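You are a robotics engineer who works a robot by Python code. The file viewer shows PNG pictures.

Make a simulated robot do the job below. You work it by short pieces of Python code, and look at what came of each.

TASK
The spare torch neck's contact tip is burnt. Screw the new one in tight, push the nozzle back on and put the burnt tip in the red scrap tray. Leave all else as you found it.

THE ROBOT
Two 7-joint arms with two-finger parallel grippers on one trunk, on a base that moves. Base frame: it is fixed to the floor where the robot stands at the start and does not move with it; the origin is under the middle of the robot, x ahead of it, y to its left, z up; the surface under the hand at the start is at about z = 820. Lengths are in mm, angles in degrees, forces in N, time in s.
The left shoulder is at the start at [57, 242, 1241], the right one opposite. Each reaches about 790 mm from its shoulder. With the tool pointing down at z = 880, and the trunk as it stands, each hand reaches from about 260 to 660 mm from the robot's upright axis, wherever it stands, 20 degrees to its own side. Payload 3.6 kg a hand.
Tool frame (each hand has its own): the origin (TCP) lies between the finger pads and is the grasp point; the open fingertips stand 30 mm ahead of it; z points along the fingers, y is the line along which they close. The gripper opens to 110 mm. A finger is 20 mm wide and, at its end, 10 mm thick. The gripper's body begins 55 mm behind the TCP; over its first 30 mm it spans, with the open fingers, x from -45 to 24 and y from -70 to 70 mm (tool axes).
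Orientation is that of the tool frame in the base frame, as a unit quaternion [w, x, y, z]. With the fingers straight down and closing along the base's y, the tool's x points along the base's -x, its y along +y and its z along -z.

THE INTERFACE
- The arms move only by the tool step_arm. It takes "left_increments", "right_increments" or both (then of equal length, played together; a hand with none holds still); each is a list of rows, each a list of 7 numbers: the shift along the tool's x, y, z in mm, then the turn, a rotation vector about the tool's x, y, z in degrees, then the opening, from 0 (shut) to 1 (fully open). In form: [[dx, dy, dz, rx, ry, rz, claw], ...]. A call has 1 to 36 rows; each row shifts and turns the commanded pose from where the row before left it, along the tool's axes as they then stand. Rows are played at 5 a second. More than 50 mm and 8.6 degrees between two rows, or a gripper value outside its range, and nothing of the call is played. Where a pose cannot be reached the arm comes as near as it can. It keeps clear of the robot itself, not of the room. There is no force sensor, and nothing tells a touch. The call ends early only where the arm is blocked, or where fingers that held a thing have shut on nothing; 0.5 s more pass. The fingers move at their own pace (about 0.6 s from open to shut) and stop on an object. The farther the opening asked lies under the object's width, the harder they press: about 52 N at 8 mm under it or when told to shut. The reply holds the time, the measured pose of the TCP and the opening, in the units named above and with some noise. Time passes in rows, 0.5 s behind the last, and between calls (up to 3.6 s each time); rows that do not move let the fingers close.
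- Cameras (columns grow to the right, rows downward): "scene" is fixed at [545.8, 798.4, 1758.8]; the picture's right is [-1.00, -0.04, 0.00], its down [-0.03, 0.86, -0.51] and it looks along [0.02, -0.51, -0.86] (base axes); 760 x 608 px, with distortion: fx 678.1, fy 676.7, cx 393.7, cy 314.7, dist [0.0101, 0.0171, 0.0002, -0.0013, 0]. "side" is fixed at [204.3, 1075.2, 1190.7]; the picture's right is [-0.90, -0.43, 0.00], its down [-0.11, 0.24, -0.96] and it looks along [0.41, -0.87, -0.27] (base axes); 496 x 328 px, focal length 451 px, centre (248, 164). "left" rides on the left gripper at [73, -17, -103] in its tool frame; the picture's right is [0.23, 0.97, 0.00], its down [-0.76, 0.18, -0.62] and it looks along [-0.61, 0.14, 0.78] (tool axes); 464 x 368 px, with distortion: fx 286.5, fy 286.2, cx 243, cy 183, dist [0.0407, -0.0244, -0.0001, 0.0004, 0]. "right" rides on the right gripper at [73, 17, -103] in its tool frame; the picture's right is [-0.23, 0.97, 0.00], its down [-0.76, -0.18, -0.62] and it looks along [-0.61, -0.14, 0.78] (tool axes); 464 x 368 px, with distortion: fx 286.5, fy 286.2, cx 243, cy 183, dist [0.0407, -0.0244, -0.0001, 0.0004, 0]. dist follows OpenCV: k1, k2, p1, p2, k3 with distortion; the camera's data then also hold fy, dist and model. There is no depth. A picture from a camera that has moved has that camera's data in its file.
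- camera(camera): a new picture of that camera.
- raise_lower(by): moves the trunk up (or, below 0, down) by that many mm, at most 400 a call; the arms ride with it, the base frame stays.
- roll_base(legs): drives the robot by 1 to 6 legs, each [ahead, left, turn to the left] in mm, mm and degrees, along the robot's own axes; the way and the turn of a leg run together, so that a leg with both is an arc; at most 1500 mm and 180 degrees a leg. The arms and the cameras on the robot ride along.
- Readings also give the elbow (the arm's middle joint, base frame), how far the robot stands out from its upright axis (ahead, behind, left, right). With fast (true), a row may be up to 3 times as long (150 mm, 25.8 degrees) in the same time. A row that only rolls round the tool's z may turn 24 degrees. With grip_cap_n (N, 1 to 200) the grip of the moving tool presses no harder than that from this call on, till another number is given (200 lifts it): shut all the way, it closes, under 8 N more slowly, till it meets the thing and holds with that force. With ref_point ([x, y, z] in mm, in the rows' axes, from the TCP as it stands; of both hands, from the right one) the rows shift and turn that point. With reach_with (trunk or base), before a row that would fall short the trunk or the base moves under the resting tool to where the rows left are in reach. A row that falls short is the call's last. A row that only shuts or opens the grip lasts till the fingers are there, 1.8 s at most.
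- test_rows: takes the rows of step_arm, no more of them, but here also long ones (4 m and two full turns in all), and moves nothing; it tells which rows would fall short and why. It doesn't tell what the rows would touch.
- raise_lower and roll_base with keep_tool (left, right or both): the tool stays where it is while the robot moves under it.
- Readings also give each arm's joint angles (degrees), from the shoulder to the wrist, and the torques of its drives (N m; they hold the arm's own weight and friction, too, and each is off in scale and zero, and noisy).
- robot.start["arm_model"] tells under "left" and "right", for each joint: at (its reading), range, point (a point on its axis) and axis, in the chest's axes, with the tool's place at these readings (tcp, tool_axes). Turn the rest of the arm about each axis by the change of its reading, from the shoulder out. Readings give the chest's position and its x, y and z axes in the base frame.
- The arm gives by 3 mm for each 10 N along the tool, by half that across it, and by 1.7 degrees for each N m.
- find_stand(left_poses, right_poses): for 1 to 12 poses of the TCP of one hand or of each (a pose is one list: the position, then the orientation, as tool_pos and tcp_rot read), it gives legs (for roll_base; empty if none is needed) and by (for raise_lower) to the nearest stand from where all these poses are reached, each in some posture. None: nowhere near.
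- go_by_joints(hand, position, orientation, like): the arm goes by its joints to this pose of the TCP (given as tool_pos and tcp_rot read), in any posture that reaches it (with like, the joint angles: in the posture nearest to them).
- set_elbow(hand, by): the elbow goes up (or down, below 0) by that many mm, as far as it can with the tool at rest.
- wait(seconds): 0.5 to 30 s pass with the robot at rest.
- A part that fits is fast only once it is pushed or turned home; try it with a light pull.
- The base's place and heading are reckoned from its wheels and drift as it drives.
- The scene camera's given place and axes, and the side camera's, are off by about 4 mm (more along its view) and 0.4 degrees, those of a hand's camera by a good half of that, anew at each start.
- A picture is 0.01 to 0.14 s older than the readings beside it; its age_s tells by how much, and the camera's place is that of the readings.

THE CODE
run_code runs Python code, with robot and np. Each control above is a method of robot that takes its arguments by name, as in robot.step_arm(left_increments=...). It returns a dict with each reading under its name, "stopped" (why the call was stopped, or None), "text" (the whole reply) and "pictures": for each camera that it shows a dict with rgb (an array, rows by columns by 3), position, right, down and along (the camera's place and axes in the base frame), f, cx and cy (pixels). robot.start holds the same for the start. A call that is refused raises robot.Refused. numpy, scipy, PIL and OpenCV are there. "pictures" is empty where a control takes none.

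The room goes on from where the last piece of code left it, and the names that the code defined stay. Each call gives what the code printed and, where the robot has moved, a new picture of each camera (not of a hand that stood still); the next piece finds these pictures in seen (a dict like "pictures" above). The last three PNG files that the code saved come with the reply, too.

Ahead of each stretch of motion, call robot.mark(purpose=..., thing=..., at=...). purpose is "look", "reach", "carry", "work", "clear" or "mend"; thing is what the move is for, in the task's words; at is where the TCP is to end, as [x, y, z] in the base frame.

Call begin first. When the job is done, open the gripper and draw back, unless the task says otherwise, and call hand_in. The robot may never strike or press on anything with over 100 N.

Request:
begin()

```text
The code runs in /workdir/runs/start0.
time_s: 0.0
left_tool_pos: [442.3, 337.0, 1138.1]
left_tcp_rot: [0.0, 0.0, 1.0, 0.0]
left_width: 109.9
left_joint angles: [97.7, 63.7, -76.3, 106.7, 143.5, -131.8, 92.0]
left_joint torques: [9.4, -0.54, 8.42, -0.69, 0.03, 0.05, -0.04]
left_elbow: [222.1, 509.7, 1252.0]
right_tool_pos: [410.6, -26.1, 1140.1]
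right_tcp_rot: [0.0, 0.0, 1.0, 0.0]
right_width: 109.9
right_joint angles: [122.5, 16.4, -104.4, 101.9, -94.5, 94.8, -128.6]
right_joint torques: [15.02, 0.7, 7.0, -3.42, 0.1, 0.12, -0.17]
right_elbow: [334.3, -300.6, 1370.9]
trunk travel left (down, up): [-356.0, 407.0]
robot x, y, heading: [-2.6, 2.8, -0.1]
stands out: [494.0, 270.0, 579.0, 362.0]
chest position: [36.6, 0.4, 1242.4]
chest axes: [[0.9948, 0.0, -0.1022], [0.0, 1.0, -0.0001], [0.1022, 0.0001, 0.9948]]
at 0 s; pictures: scene, right, left, side
```

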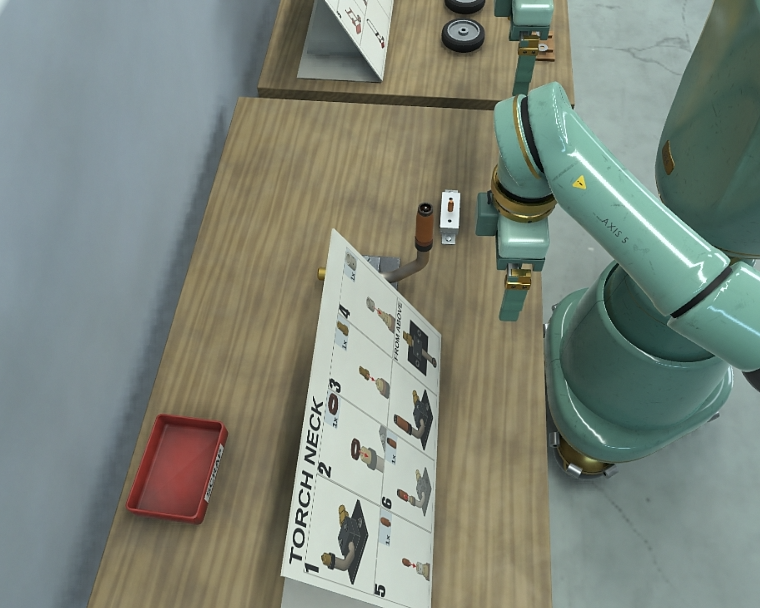

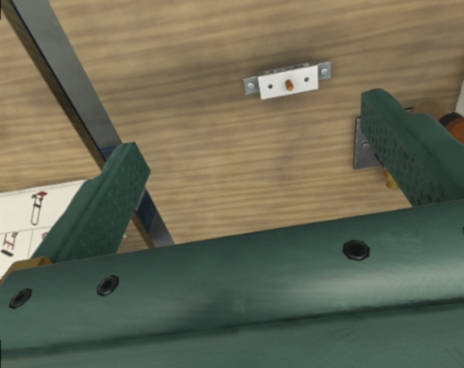

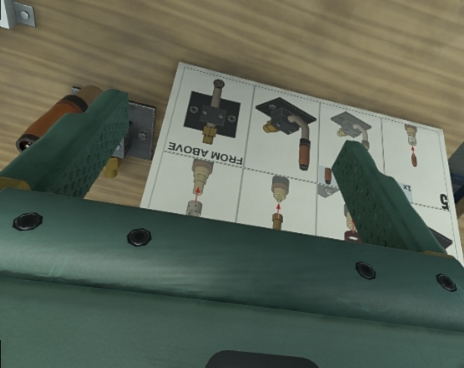

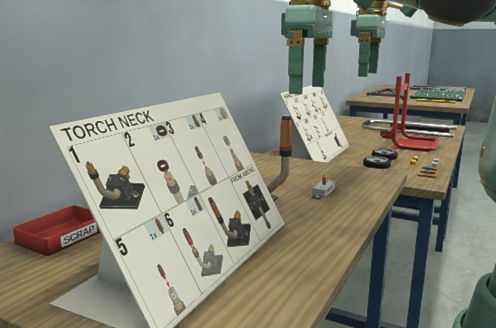

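```python
from PIL import Image
import cv2
print(robot.start.keys())
P=robot.start['pictures']
for k,v in P.items():
    print(k,{a:(b if a!='rgb' else b.shape) for a,b in v.items()})
print(robot.start['arm_model'])
def crop(p,box,s,name):
    im=Image.fromarray(p['rgb'] if isinstance(p,dict) else p).crop(box)
    im=im.resize((int(im.width*s),int(im.height*s)),Image.BICUBIC); im.save(name)
crop(P['scene'],(300,170,500,320),6,'a.png')
crop(P['scene'],(270,220,460,608),3.5,'b.png')
crop(P['side'],(40,80,360,328),4,'c.png')
```

```text
dict_keys(['stopped', 'text', 'time_s', 'left_tool_pos', 'left_tcp_rot', 'left_width', 'left_joint angles', 'left_joint torques', 'left_elbow', 'right_tool_pos', 'right_tcp_rot', 'right_width', 'right_joint angles', 'right_joint torques', 'right_elbow', 'trunk travel left (down, up)', 'robot x, y, heading', 'stands out', 'chest position', 'chest axes', 'pictures', 'arm_model'])
scene {'position': array([ 545.8,  798.4, 1758.8]), 'right': array([-0.9992, -0.0403,  0.    ]), 'down': array([-0.0346,  0.858 , -0.5125]), 'along': array([ 0.0207, -0.512 , -0.8587]), 'f': 678.1, 'cx': 393.7, 'cy': 314.7, 'fy': 676.7, 'dist': array([ 0.0101,  0.0171,  0.0002, -0.0013,  0.    ]), 'model': 'radial', 'age_s': 0.128, 'rgb': (608, 760, 3)}
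right {'position': array([ 337.9,   -9. , 1243.4]), 'right': array([ 2.271e-01,  9.738e-01, -1.000e-04]), 'down': array([ 0.7613, -0.1774,  0.6237]), 'along': array([ 0.6074, -0.1417, -0.7817]), 'f': 286.5, 'cx': 243.0, 'cy': 183.0, 'fy': 286.2, 'dist': array([ 0.0407, -0.0244, -0.0001,  0.0004,  0.    ]), 'model': 'radial', 'age_s': 0.131, 'rgb': (368, 464, 3)}
left {'position': array([ 368.6,  320. , 1239.8]), 'right': array([-2.288e-01,  9.735e-01, -3.000e-04]), 'down': array([0.761 , 0.179 , 0.6236]), 'along': array([ 0.6071,  0.1425, -0.7818]), 'f': 286.5, 'cx': 243.0, 'cy': 183.0, 'fy': 286.2, 'dist': array([ 0.0407, -0.0244, -0.0001,  0.0004,  0.    ]), 'model': 'radial', 'age_s': 0.105, 'rgb': (368, 464, 3)}
side {'position': array([ 204.3, 1075.2, 1190.7]), 'right': array([-0.903 , -0.4296,  0.    ]), 'down': array([-0.1145,  0.2406, -0.9638]), 'along': array([ 0.4141, -0.8703, -0.2665]), 'f': 450.6, 'cx': 248.0, 'cy': 164.0, 'age_s': 0.103, 'rgb': (328, 496, 3)}
{'left': {'at': [97.75, 63.67, -76.3, 106.66, 143.54, -131.8, 92.03], 'range': [[-66.0, 170.0], [-23.0, 147.0], [-147.0, 147.0], [2.0, 144.0], [-164.0, 164.0], [-164.0, 164.0], [-172.0, 172.0]], 'point': [[19.4, 173.5, 0.2], [19.4, 241.5, 0.3], [60.5, 325.4, 5.9], [180.7, 508.6, 29.3], [261.6, 468.3, 63.4], [392.8, 337.1, 126.2], [398.5, 337.1, 71.5]], 'axis': [[0.0, -1.0, -0.0001], [-0.1353, -0.0001, 0.9908], [-0.4394, -0.8963, -0.0601], [0.3417, -0.1049, -0.9339], [-0.6698, 0.6699, -0.3203], [-0.9123, 0.0298, 0.4085], [-0.1028, 0.0003, 0.9947]], 'slides': [False, False, False, False, False, False, False], 'tcp': [412.3, 337.1, -62.8], 'tool_axes': [[-0.9947, -0.0011, -0.1028], [-0.001, 1.0, -0.0004], [0.1028, -0.0003, -0.9947]]}, 'right': {'at': [122.5, 16.38, -104.42, 101.9, -94.48, 94.84, -128.61],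 'range': [[-66.0, 170.0], [-23.0, 147.0], [-147.0, 147.0], [2.0, 144.0], [-164.0, 164.0], [-164.0, 164.0], [-172.0, 172.0]], 'point': [[19.4, -173.9, 0.2], [19.4, -241.9, 0.2], [95.1, -268.3, 48.5], [282.4, -302.8, 159.3], [325.1, -216.1, 158.1], [362.2, -26.7, 125.2], [367.8, -26.6, 70.5]], 'axis': [[0.0, -1.0, -0.0001], [0.5377, 0.0001, -0.8431], [0.8089, -0.282, 0.5159], [-0.4616, 0.2388, 0.8544], [0.1896, 0.9674, -0.168], [-0.6221, 0.5406, -0.5663], [0.1019, 0.0004, -0.9948]], 'slides': [False, False, False, False, False, False, False], 'tcp': [381.6, -26.6, -63.8], 'tool_axes': [[-0.9948, 0.0, -0.1019], [-0.0001, 1.0, 0.0004], [0.1019, 0.0004, -0.9948]]}}
at 0 s; pictures: a.png, b.png, c.png
```

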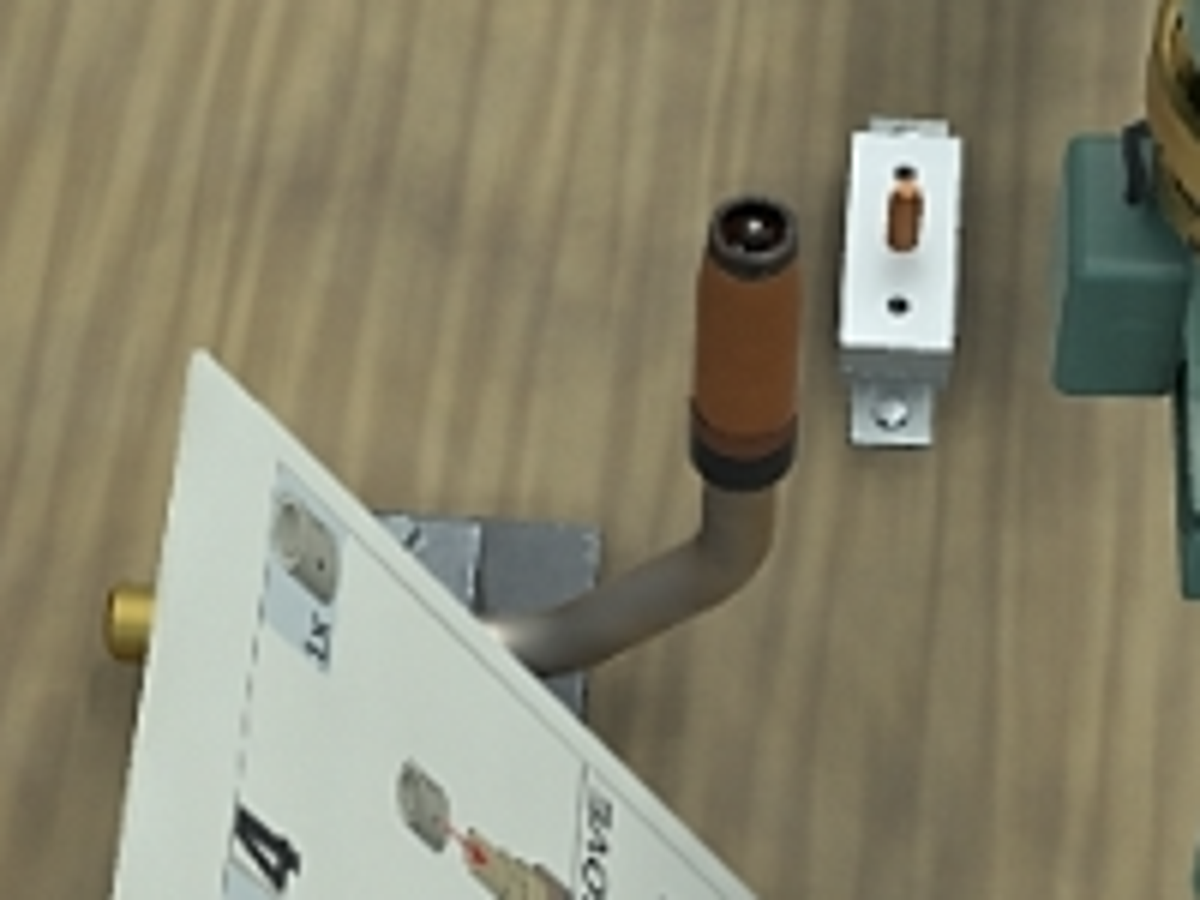

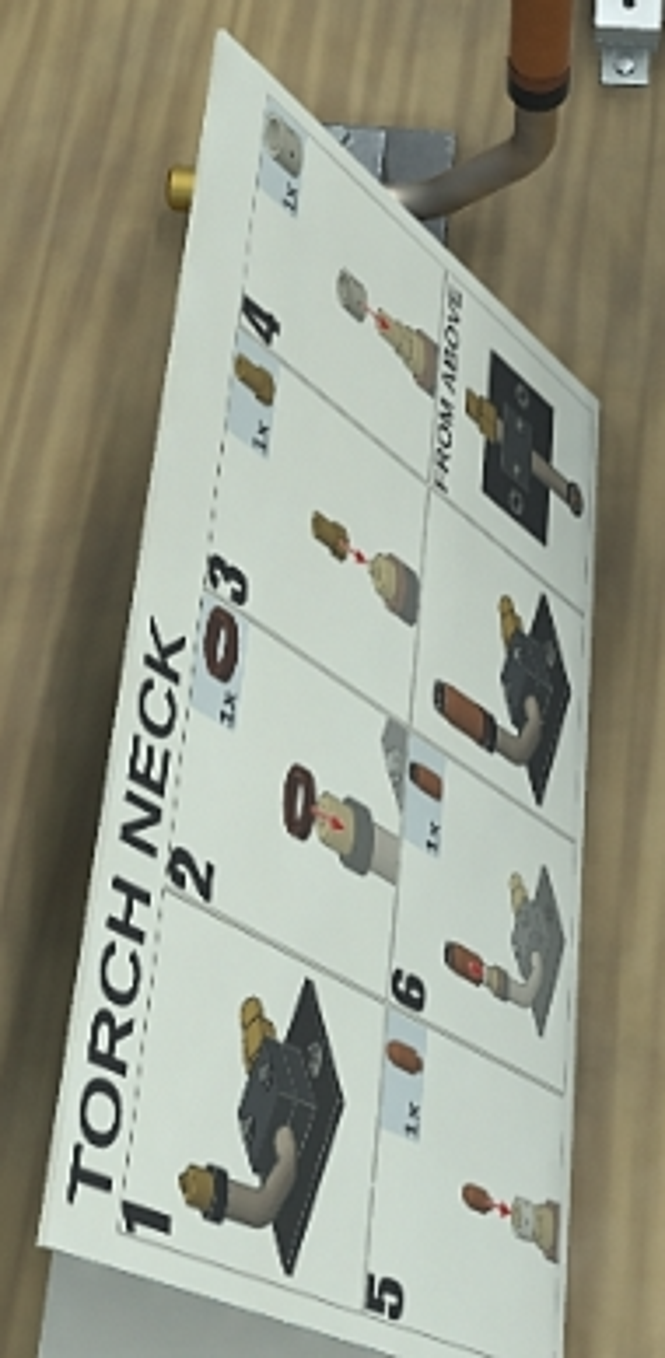

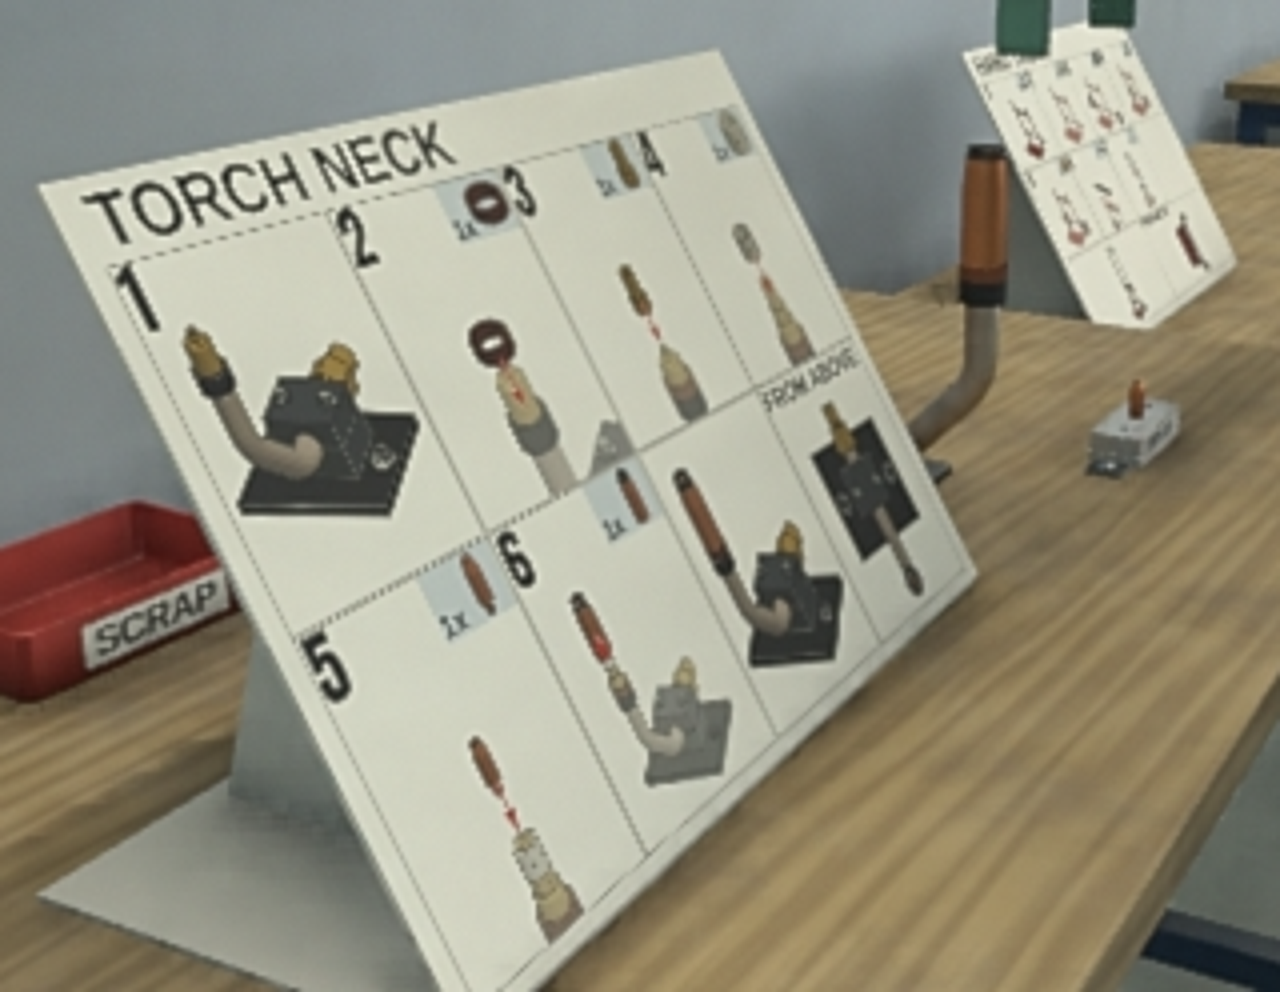

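```python
def avg(cam,n=8):
    ps=[robot.camera(camera=cam)['pictures'][cam] for _ in range(n)]
    p=dict(ps[0]); p['rgb']=np.clip(np.mean([q['rgb'].astype(float) for q in ps],0),0,255).round().astype(np.uint8)
    for k in ['position','right','down','along']:
        p[k]=np.mean([q[k] for q in ps],0)
    return p
A={c:avg(c) for c in ['scene','side','left','right']}
crop(A['side'],(255,100,355,210),10,'a.png')
crop(A['right'],(230,40,464,200),5,'b.png')
crop(A['left'],(0,0,232,200),5,'c.png')
print(robot.camera(camera='side')['text'])
```

```text
taken
at 0 s; pictures: a.png, b.png, c.png
```

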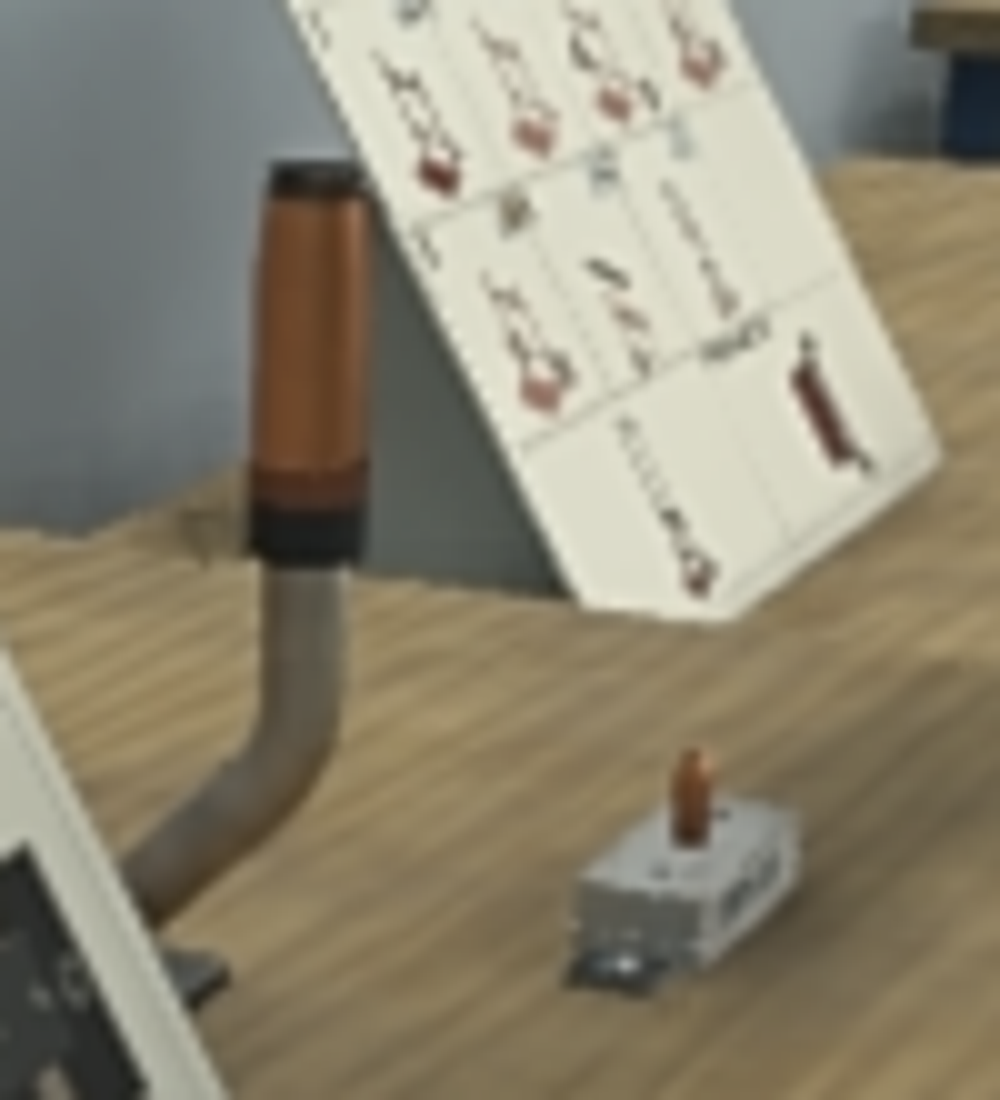

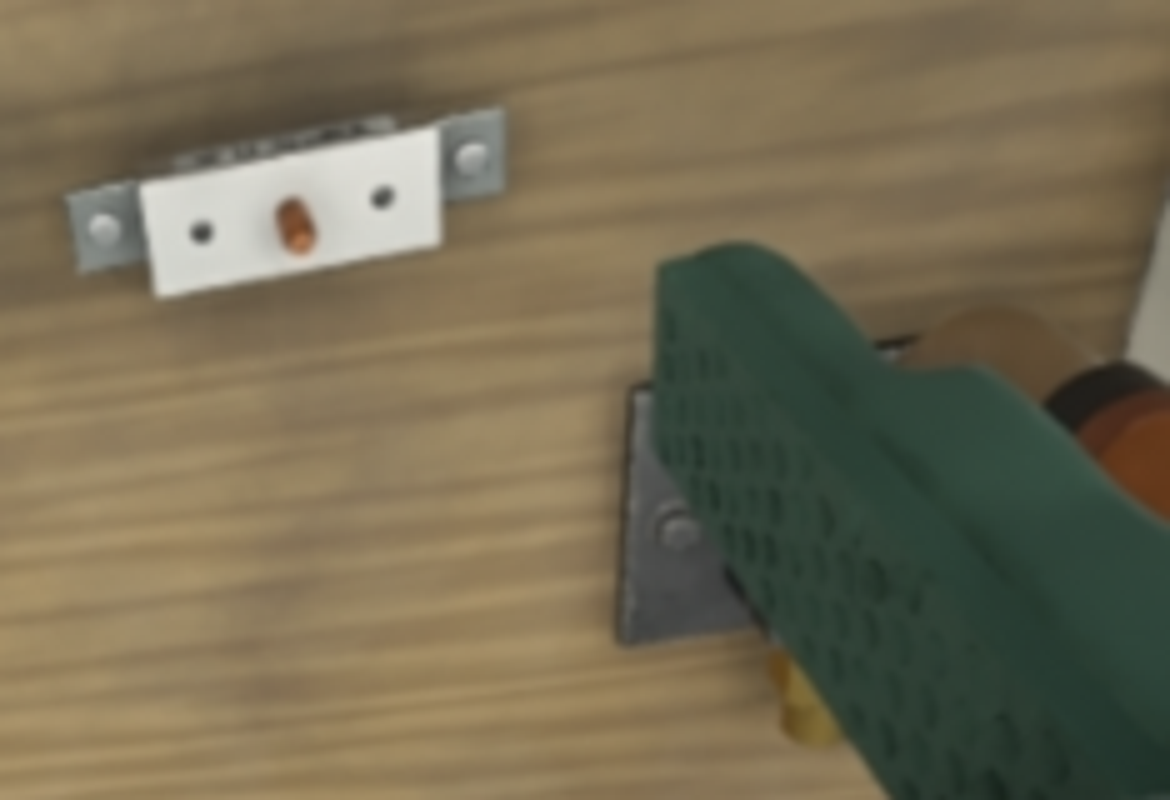

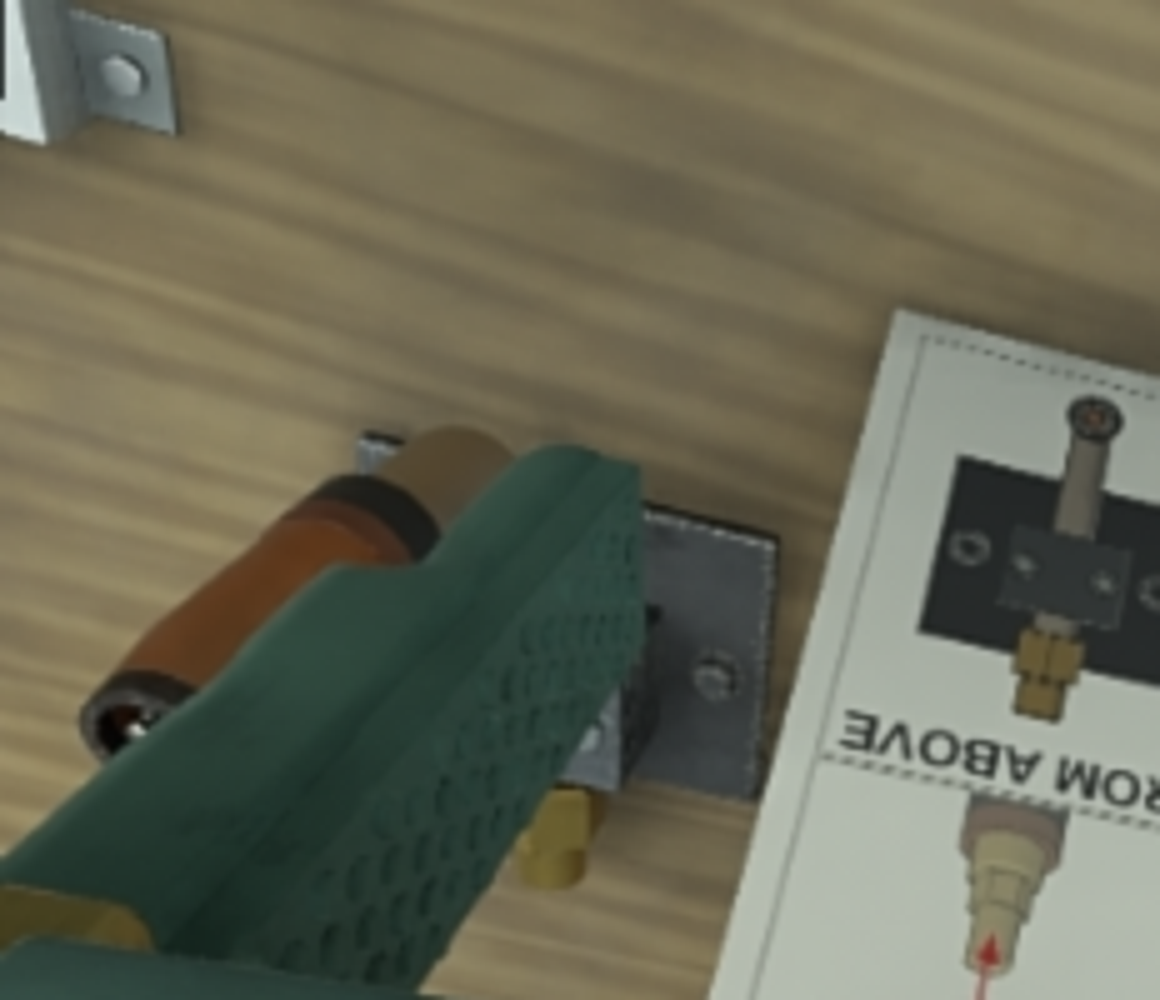

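```python
from scipy.spatial.transform import Rotation as Rot
def Kd(p):
    K=np.array([[p['f'],0,p['cx']],[0,p.get('fy',p['f']),p['cy']],[0,0,1.]])
    return K,np.array(p.get('dist',np.zeros(5)),float)
def Rc(p):
    R=np.array([p['right'],p['down'],p['along']],float)
    u,s,vt=np.linalg.svd(R); return u@vt
def ray(p,uv):
    K,d=Kd(p)
    x=cv2.undistortPoints(np.array([[uv]],float),K,d)[0,0]
    v=Rc(p).T@np.array([x[0],x[1],1.]); return np.array(p['position'],float),v/np.linalg.norm(v)
def proj(p,X):
    K,d=Kd(p); X=np.atleast_2d(np.array(X,float))
    Y=(X-p['position'])@Rc(p).T
    return cv2.projectPoints(Y,np.zeros(3),np.zeros(3),K,d)[0].reshape(-1,2)
def tri(obs):
    M=np.zeros((3,3));b=np.zeros(3)
    for p,uv in obs:
        o,v=ray(p,uv);Q=np.eye(3)-np.outer(v,v);M+=Q;b+=Q@o
    X=np.linalg.solve(M,b)
    return X.round(1),[ (proj(p,X)[0]-uv).round(1).tolist() for p,uv in obs]
def onz(p,uv,z):
    o,v=ray(p,uv);return (o+v*(z-o[2])/v[2]).round(1)
sc=lambda X,Y:(A['scene'],(300+X/6,170+Y/6))
sd=lambda X,Y:(A['side'],(255+X/10,100+Y/10))
rt=lambda X,Y:(A['right'],(230+X/5,40+Y/5))
lf=lambda X,Y:(A['left'],(X/5,Y/5))
print('nozzle top',tri([sc(753,230),sd(317,170),lf(130,727)]))
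print('tip top',tri([sc(906,184),sd(693,750),rt(300,241)]))
print('screw +y',tri([sc(891,412),sd(625,962),rt(472,158),lf(122,75)]), tri([rt(472,158),lf(122,75)]))
print('hole +y',tri([sc(898,305),sd(662,868),rt(383,197)]))
print('hole -y',tri([sc(904,173),sd(722,813),rt(202,232)]))
print('corner +x+y top',tri([sc(841,343),sd(580,880),rt(441,245),lf(45,142)]),tri([rt(441,245),lf(45,142)]))
print('tab corner +x+y',tri([sc(851,443),rt(504,194),lf(178,133)]),tri([rt(504,194),lf(178,133)]))
print('placard top corner -y',tri([sc(198,348),(A['side'],(40+718/4,80+50/4))]))
print('placard top corner +y',tri([(A['scene'],(281,575)),(A['side'],(40+40/4,80+185/4))]))
print('placard bot corner -y',tri([(A['scene'],(441.5,335)),(A['side'],(40+977/4,80+575/4)),lf(897,310)]))
for uv in [(158,414),(228,421),(203,523),(126,513)]: print(onz(A['scene'],uv,855))
print('tray corner',tri([(A['scene'],(160,416)),(A['side'],(40+135/4,80+503/4))]))
for uv in [(238,97),(540,108),(551,600),(90,600)]: print('table',onz(A['scene'],uv,820))
```

```text
nozzle top (array([ 530.7,  183.9, 1032.2]), [[-3.0, -5.0], [3.0, 0.2], [13.0, 0.9]])
tip top (array([487. ,  25.6, 863.3]), [[-4.9, -3.5], [2.6, 1.3], [3.9, -2.7]])
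screw +y (array([489.1,  76. , 826. ]), [[-5.1, -4.8], [2.0, 0.4], [2.0, -2.6], [5.5, -0.9]]) (array([490.2,  72.1, 830.9]), [[0.0, 0.0], [0.0, -0.0]])
hole +y (array([487.8,  51.1, 840.3]), [[-4.9, -3.6], [2.0, 1.2], [3.6, -3.7]])
hole -y (array([486.1,   1.1, 840.3]), [[-4.9, -3.8], [2.3, 1.2], [3.7, -3.4]])
corner +x+y top (array([504.7,  63.5, 841.2]), [[-5.3, -4.9], [2.0, 0.2], [2.1, -3.2], [5.6, -0.6]]) (array([506. ,  59.6, 846. ]), [[-0.0, -0.4], [-0.0, 0.5]])
tab corner +x+y (array([499.5,  84.7, 823.1]), [[-4.6, -5.2], [1.7, -4.6], [4.6, -2.0]]) (array([502.6,  81.1, 828. ]), [[-0.0, -0.6], [-0.1, 0.7]])
placard top corner -y (array([ 644.4,  277.7, 1088.8]), [[-1.7, 1.0], [1.2, -0.3]])
placard top corner +y (array([ 656.3,  687.2, 1088.2]), [[-0.9, 0.9], [1.0, -0.1]])
placard bot corner -y (array([499.4, 269.4, 826.6]), [[-4.9, -4.2], [2.8, 0.6], [5.9, -1.0]])
[896.  437.8 855. ]
[795.  444.5 855. ]
[803.8 587.1 855. ]
[907.  577.9 855. ]
tray corner (array([891.2, 447.6, 865. ]), [[-2.2, 1.9], [2.0, -0.3]])
table [ 898. -254.  820.]
table [ 299.5 -247.7  820. ]
table [348.9 658.  820. ]
table [939.4 680.2 820. ]
at 0 s; pictures: none, as the robot has not moved
```

```python
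def q_of(R):
    x,y,z,w=Rot.from_matrix(R).as_quat(); return [float(w),float(x),float(y),float(z)]
def R_of(q): return Rot.from_quat([q[1],q[2],q[3],q[0]]).as_matrix()
D0=R_of([0,0,1,0])
def Rz(a): return Rot.from_euler('z',a,degrees=True).as_matrix()
def Ry(a): return Rot.from_euler('y',a,degrees=True).as_matrix()
def Rx(a): return Rot.from_euler('x',a,degrees=True).as_matrix()
for pos in ([830,480,900],[830,480,960]):
  for tilt in (0,20,40,60):
    R=Rz(20)@Ry(-tilt)@D0
    r=robot.find_stand(left_poses=[pos+q_of(R)])
    print(pos,tilt,R[:,2].round(2),r['text'])
crop(A['scene'],(380,0,760,608),2.2,'a.png')
crop(A['side'],(0,0,496,328),3,'b.png')
crop(A['scene'],(80,380,300,608),4,'c.png')
```

```text
[830, 480, 900] 0 [ 0.  0. -1.] legs: [[225.0, 150.0, 0.0], [0.0, 0.0, -15.0]]
by: -100.0
[830, 480, 900] 20 [ 0.32  0.12 -0.94] legs: [[225.0, 75.0, 0.0]]
by: -100.0
[830, 480, 900] 40 [ 0.6   0.22 -0.77] legs: [[225.0, 150.0, 0.0]]
by: 0.0
[830, 480, 900] 60 [ 0.81  0.3  -0.5 ] legs: [[150.0, 75.0, 0.0]]
by: -100.0
[830, 480, 960] 0 [ 0.  0. -1.] legs: [[225.0, 150.0, 0.0], [0.0, 0.0, -15.0]]
by: -100.0
[830, 480, 960] 20 [ 0.32  0.12 -0.94] legs: [[225.0, 75.0, 0.0]]
by: -100.0
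[830, 480, 960] 40 [ 0.6   0.22 -0.77] legs: [[225.0, 75.0, 0.0]]
by: 0.0
[830, 480, 960] 60 [ 0.81  0.3  -0.5 ] legs: [[150.0, 0.0, 0.0]]
by: -100.0
at 0 s; pictures: scene, side, a.png, b.png, c.png
```

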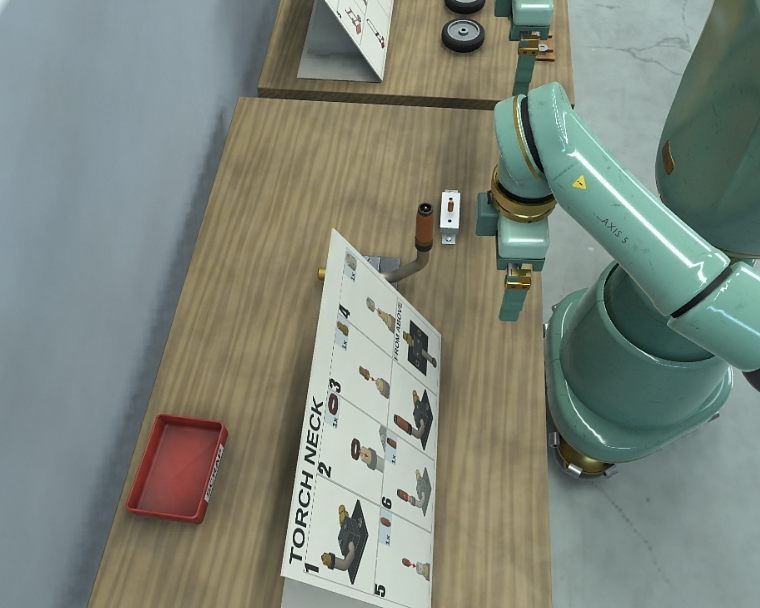

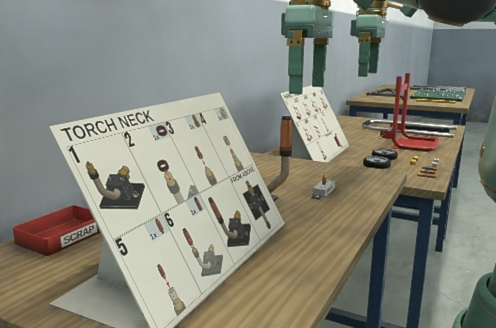

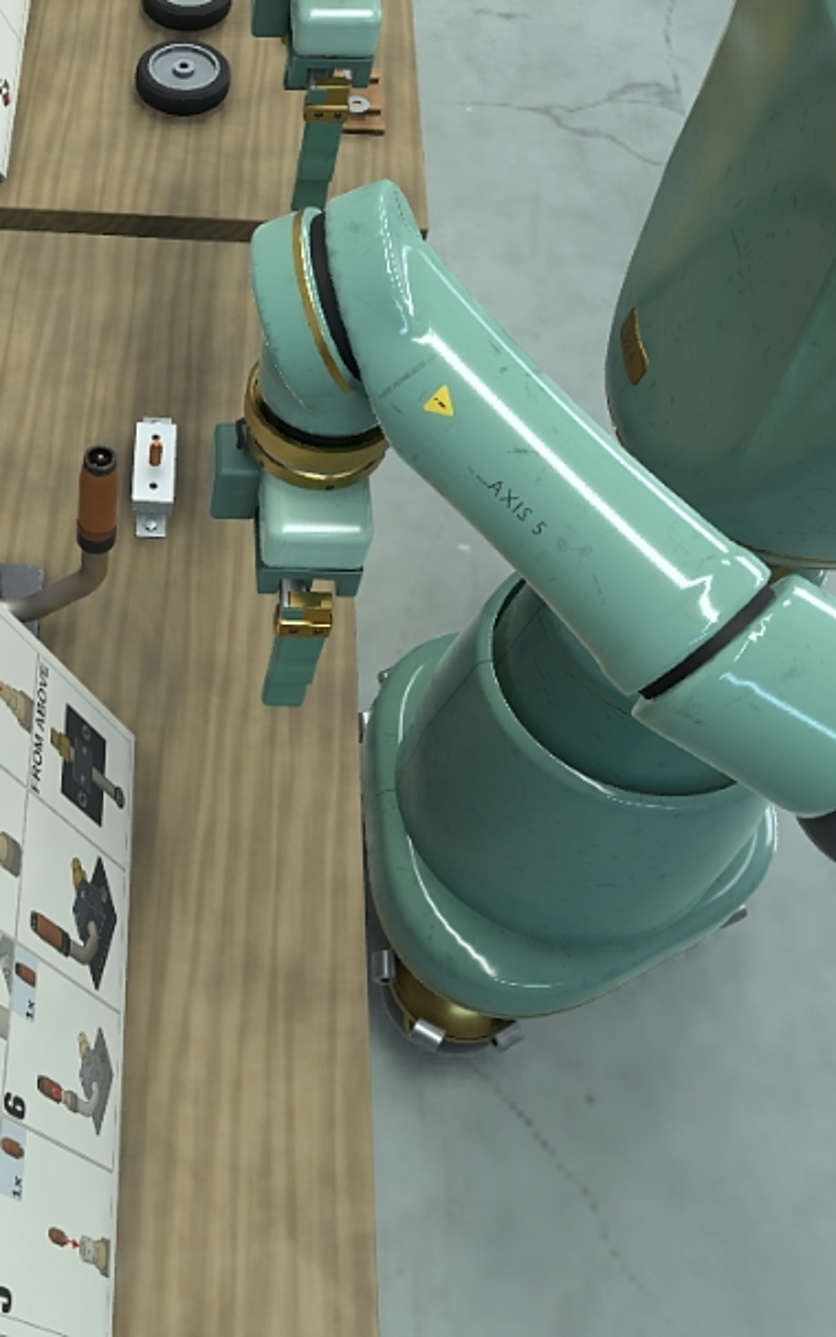

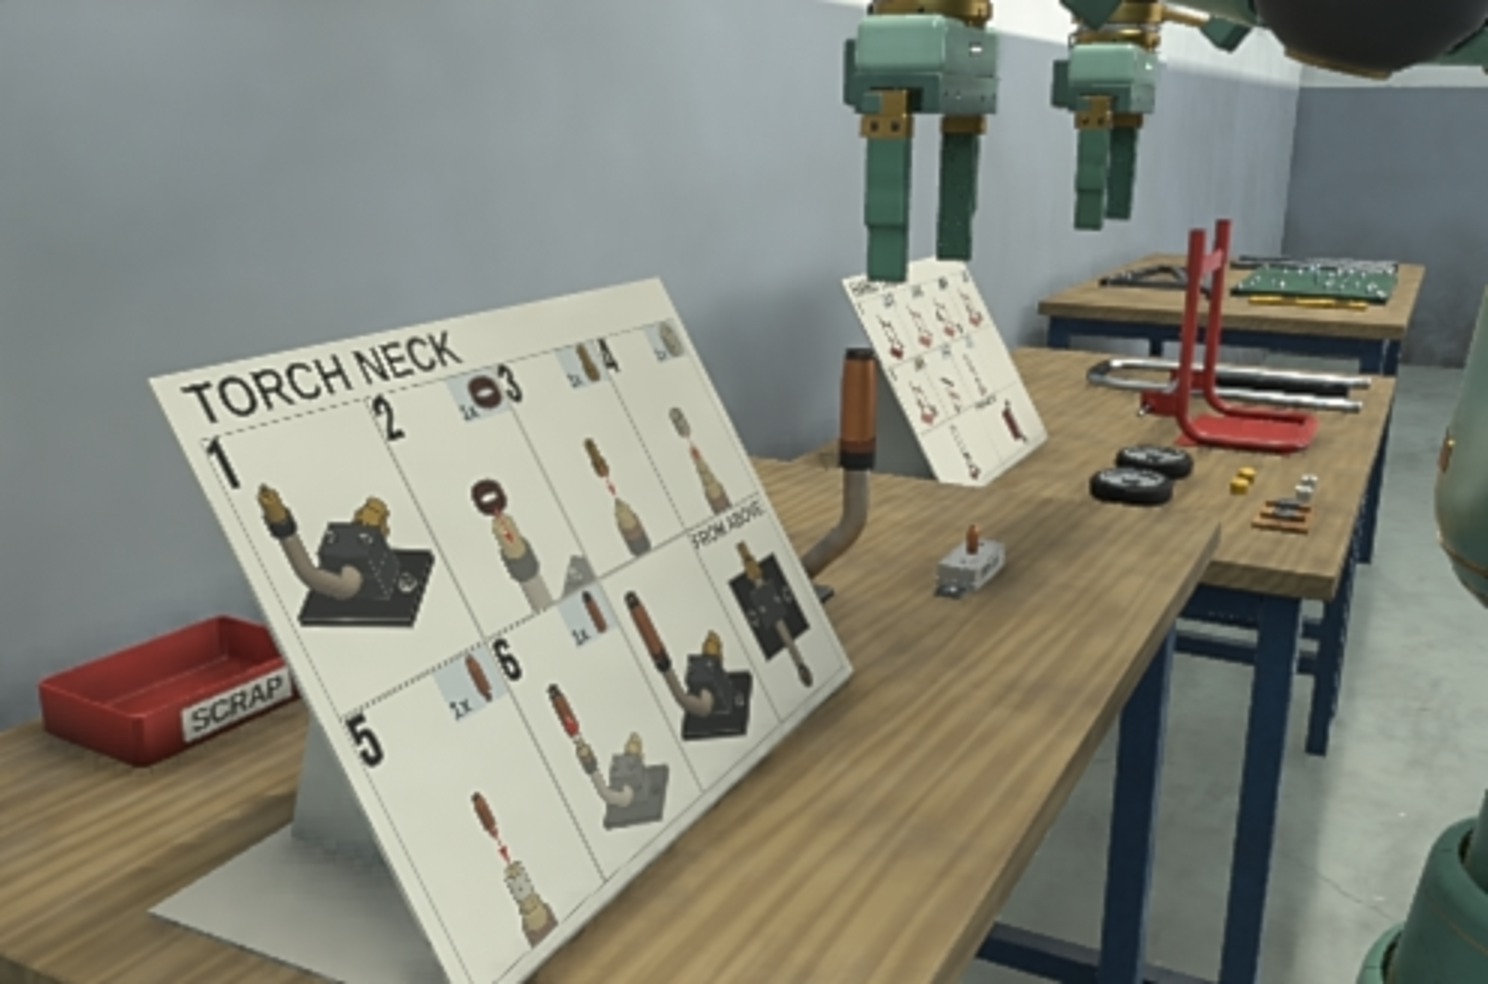

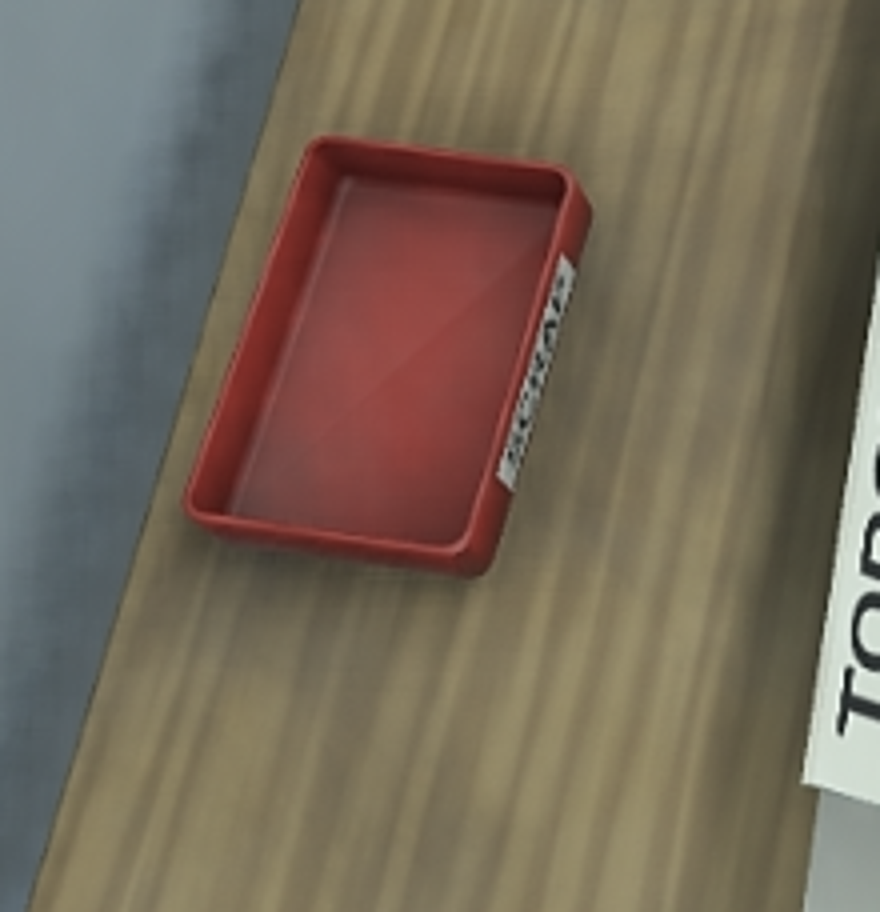

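```python
r=robot.camera(camera='right'); print(r.keys())
ps=[robot.camera(camera='right')['pictures']['right'] for _ in range(6)]
for p in ps: print(p['position'],p['right'],p['along'])
ps=[robot.camera(camera='left')['pictures']['left'] for _ in range(4)]
for p in ps: print(p['position'],p['right'],p['along'])
AM=robot.start['arm_model']
def fk(hand,q,chest_p=None,chest_R=None):
    m=AM[hand]; pts=np.array(m['point'],float); ax=np.array(m['axis'],float)
    R=np.eye(3); t=np.zeros(3); out=[]
    for i in range(7):
        out.append(R@pts[i]+t)
        Ri=Rot.from_rotvec(ax[i]/np.linalg.norm(ax[i])*np.radians(q[i]-m['at'][i])).as_matrix()
        t=R@(pts[i]-Ri@pts[i])+t; R=R@Ri
    tcp=R@np.array(m['tcp'])+t; Rt=R@np.array(m['tool_axes']).T
    out=np.array(out)
    if chest_p is not None:
        out=out@chest_R.T+chest_p; tcp=chest_R@tcp+chest_p; Rt=chest_R@Rt
    return tcp,Rt,out
S=robot.start
cp=np.array(S['chest position']); cR=np.array(S['chest axes']).T
for h in ('left','right'): print(fk(h,S[h+'_joint angles'],cp,cR))
print(robot.find_stand(left_poses=[[530,180,1040,0,0,1,0]],right_poses=[[530,180,1010,0,0,1,0],[530,180,1120,0,0,1,0],[487,25,875,0,0,1,0],[420,60,870,0,0,1,0]])['text'])
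```

```text
dict_keys(['stopped', 'text', 'taken', 'pictures'])
[ 337.9   -9.  1243.4] [ 2.271e-01  9.738e-01 -1.000e-04] [ 0.6074 -0.1417 -0.7817]
[ 337.9   -9.  1243.4] [ 2.271e-01  9.738e-01 -1.000e-04] [ 0.6074 -0.1417 -0.7817]
[ 337.9   -9.  1243.4] [ 2.271e-01  9.738e-01 -1.000e-04] [ 0.6074 -0.1417 -0.7817]
[ 337.9   -9.  1243.4] [ 2.271e-01  9.738e-01 -1.000e-04] [ 0.6074 -0.1417 -0.7817]
[ 337.9   -9.  1243.4] [ 2.271e-01  9.738e-01 -1.000e-04] [ 0.6074 -0.1417 -0.7817]
[ 337.9   -9.  1243.4] [ 2.271e-01  9.738e-01 -1.000e-04] [ 0.6074 -0.1417 -0.7817]
[ 368.6  320.  1239.8] [-2.288e-01  9.735e-01 -3.000e-04] [ 0.6071  0.1425 -0.7818]
[ 368.6  320.  1239.8] [-2.288e-01  9.735e-01 -3.000e-04] [ 0.6071  0.1425 -0.7818]
[ 368.6  320.  1239.8] [-2.288e-01  9.735e-01 -3.000e-04] [ 0.6071  0.1425 -0.7818]
[ 368.6  320.  1239.8] [-2.288e-01  9.735e-01 -3.000e-04] [ 0.6071  0.1425 -0.7818]
(array([ 440.17980533,  337.65675896, 1137.40576958]), array([[-1.00003429e+00, -5.36832621e-04,  2.75404354e-04],
       [-6.11143805e-04,  1.00000040e+00,  2.41772151e-04],
       [-2.75879458e-04,  2.46030967e-04, -1.00003389e+00]]), array([[  55.91956   ,  173.90002   , 1240.59893   ],
       [  55.92986091,  241.90003   , 1240.69160165],
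       [  97.34571967,  325.82229665, 1242.01606608],
       [ 219.22579779,  509.08862582, 1252.88207308],
       [ 303.20458509,  468.77553899, 1278.46750174],
       [ 440.16000891,  337.55377994, 1327.4158597 ],
       [ 440.22178649,  337.58357701, 1272.41774396]]))
(array([ 409.8758471 ,  -26.13931189, 1140.06802509]), array([[-1.00004113e+00, -1.37036818e-04,  5.15044438e-04],
       [-8.79260565e-05,  9.99999387e-01,  1.16895029e-03],
       [-5.15135546e-04,  1.17650063e-03, -1.00004053e+00]]), array([[  55.91956   , -173.49998   , 1240.63367   ],
       [  55.91956   , -241.49998   , 1240.64047   ],
       [ 136.15394081, -267.92649372, 1280.95127247],
       [ 333.7891889 , -302.48888972, 1372.04022359],
       [ 376.15907098, -215.79333003, 1366.51755278],
       [ 409.73798703,  -26.38540929, 1330.06772381],
       [ 409.76323726,  -26.24312892, 1275.07993896]]))
legs: [[150.0, 75.0, 0.0]]
by: 0.0
at 0 s; pictures: scene, side
```

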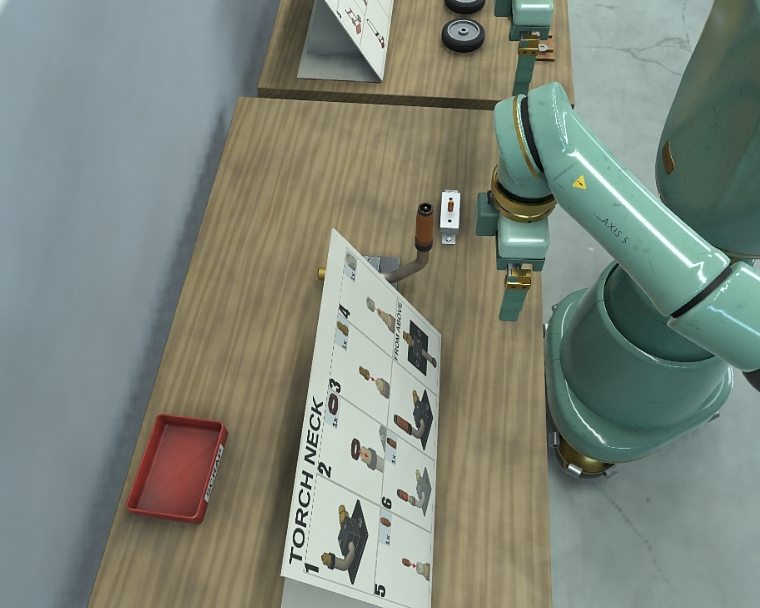

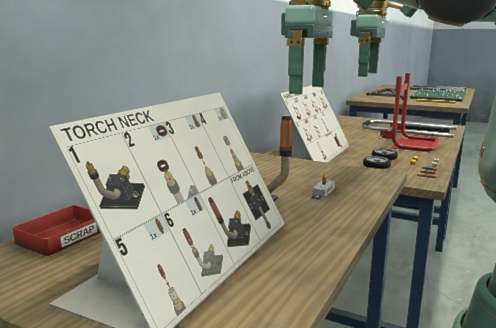

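```python
from scipy.optimize import least_squares
def ik(hand,p,R,q0,cp,cR,w=0.02,elbow_z=None):
    rng=np.array(AM[hand]['range'],float)
    def f(q):
        t,Rt,o=fk(hand,q,cp,cR)
        e=[(t-p),np.degrees(Rot.from_matrix(Rt@R.T).as_rotvec())*3,w*(q-np.array(q0))]
        if elbow_z is not None: e.append([0.02*(o[3][2]-elbow_z)])
        return np.concatenate(e)
    s=least_squares(f,np.clip(q0,rng[:,0]+.1,rng[:,1]-.1),bounds=(rng[:,0],rng[:,1]))
    return s.x,np.linalg.norm(s.fun[:6]),fk(hand,s.x,cp,cR)[2]
for b in ([60,130,0],[70,160,0],[70,160,100]):
    c=cp+np.array(b)
    print('base',b)
    for h,p in [('right',[530,180,1010]),('right',[530,180,1110]),('right',[487,25,875]),('right',[420,60,880]),('left',[530,180,1040])]:
        q,e,o=ik(h,np.array(p,float),D0,S[h+'_joint angles'],c,cR)
        print(h,p,q.round(0),round(e,2),o[3].round(0))
```

```text
base [60, 130, 0]
right [530, 180, 1010] [ 105.   -1. -111.   76. -100.   86. -131.] 0.01 [ 425.  -77. 1281.]
right [530, 180, 1110] [ 116.   -0. -107.   76.  -95.   95. -138.] 0.01 [ 411.  -81. 1340.]
right [487, 25, 875] [  94.   23. -120.   99. -117.   70. -120.] 0.01 [ 412. -211. 1214.]
right [420, 60, 880] [  92.   20. -119.  111. -126.   74. -105.] 0.01 [ 416. -195. 1207.]
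left [530, 180, 1040] [  89.   19.  -83.   93.  123. -117.  112.] 0.01 [ 419.  446. 1207.]
base [70, 160, 0]
right [530, 180, 1010] [ 106.    5. -111.   85. -101.   84. -128.] 0.0 [ 436.  -79. 1287.]
right [530, 180, 1110] [ 117.    6. -107.   84.  -95.   94. -135.] 0.01 [ 421.  -84. 1346.]
right [487, 25, 875] [  94.   29. -122.  104. -120.   69. -120.] 0.01 [ 411. -209. 1217.]
right [420, 60, 880] [  92.   26. -121.  116. -129.   74. -105.] 0.01 [ 417. -194. 1209.]
left [530, 180, 1040] [  89.   15.  -84.   91.  123. -117.  115.] 0.01 [ 434.  452. 1209.]
base [70, 160, 100]
right [530, 180, 1010] [  95.    2. -116.   79. -107.   76. -125.] 0.0 [ 438.  -66. 1322.]
right [530, 180, 1110] [ 106.    5. -111.   85. -101.   84. -128.] 0.0 [ 436.  -79. 1387.]
right [487, 25, 875] [  81.   24. -123.   90. -124.   61. -120.] 0.01 [ 407. -184. 1249.]
right [420, 60, 880] [  79.   22. -123.  102. -136.   67. -105.] 0.02 [ 407. -175. 1238.]
left [530, 180, 1040] [  77.   14.  -85.   87.  106. -109.  108.] 0.01 [ 420.  447. 1241.]
at 0 s; pictures: none, as the robot has not moved
```

```python
robot.mark(purpose='reach',thing='nozzle',at=[481,134,1140])
r=robot.roll_base(legs=[[70,160,0]])
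print(r['text'])
last=r
B={c:avg(c) for c in ['scene','side','left','right']}
for c in ('left','right'): print({k:v for k,v in B[c].items() if k!='rgb'})
crop(B['right'],(0,0,464,260),3,'a.png')
```

```text
time_s: 1.6
left_tool_pos: [509.7, 489.6, 1137.5]
left_tcp_rot: [0.0, 0.0, 1.0, 0.0]
left_width: 109.9
left_joint angles: [97.7, 63.7, -76.3, 106.6, 143.6, -131.8, 92.0]
left_joint torques: [9.58, -0.97, 8.0, -0.4, 0.0, 0.06, 0.01]
left_elbow: [287.1, 661.4, 1253.0]
right_tool_pos: [477.4, 127.1, 1140.3]
right_tcp_rot: [0.0, 0.0, 1.0, 0.001]
right_width: 109.9
right_joint angles: [122.5, 16.4, -104.4, 101.9, -94.4, 94.9, -128.7]
right_joint torques: [14.06, 1.02, 7.05, -3.48, 0.04, 0.02, -0.1]
right_elbow: [400.9, -147.5, 1371.4]
trunk travel left (down, up): [-356.0, 407.0]
robot x, y, heading: [66.7, 154.2, -0.1]
stands out: [493.0, 323.0, 578.0, 363.0]
chest position: [104.8, 153.2, 1242.3]
chest axes: [[0.9948, -0.0016, -0.1014], [0.0017, 1.0, 0.0011], [0.1014, -0.0013, 0.9948]]
{'position': array([ 435.8,  473.5, 1241.1]), 'right': array([-2.279e-01,  9.737e-01,  5.000e-04]), 'down': array([0.7615, 0.1779, 0.6233]), 'along': array([ 0.6067,  0.1424, -0.782 ]), 'f': 286.5, 'cx': 243.0, 'cy': 183.0, 'fy': 286.2, 'dist': array([ 0.0407, -0.0244, -0.0001,  0.0004,  0.    ]), 'model': 'radial', 'age_s': 0.109}
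{'position': array([ 404.9,  143.5, 1243.1]), 'right': array([0.2284, 0.9735, 0.0017]), 'down': array([ 0.7603, -0.1794,  0.6242]), 'along': array([ 0.608 , -0.1413, -0.7813]), 'f': 286.5, 'cx': 243.0, 'cy': 183.0, 'fy': 286.2, 'dist': array([ 0.0407, -0.0244, -0.0001,  0.0004,  0.    ]), 'model': 'radial', 'age_s': 0.134}
at 2 s; pictures: scene, right, left, side, a.png
```

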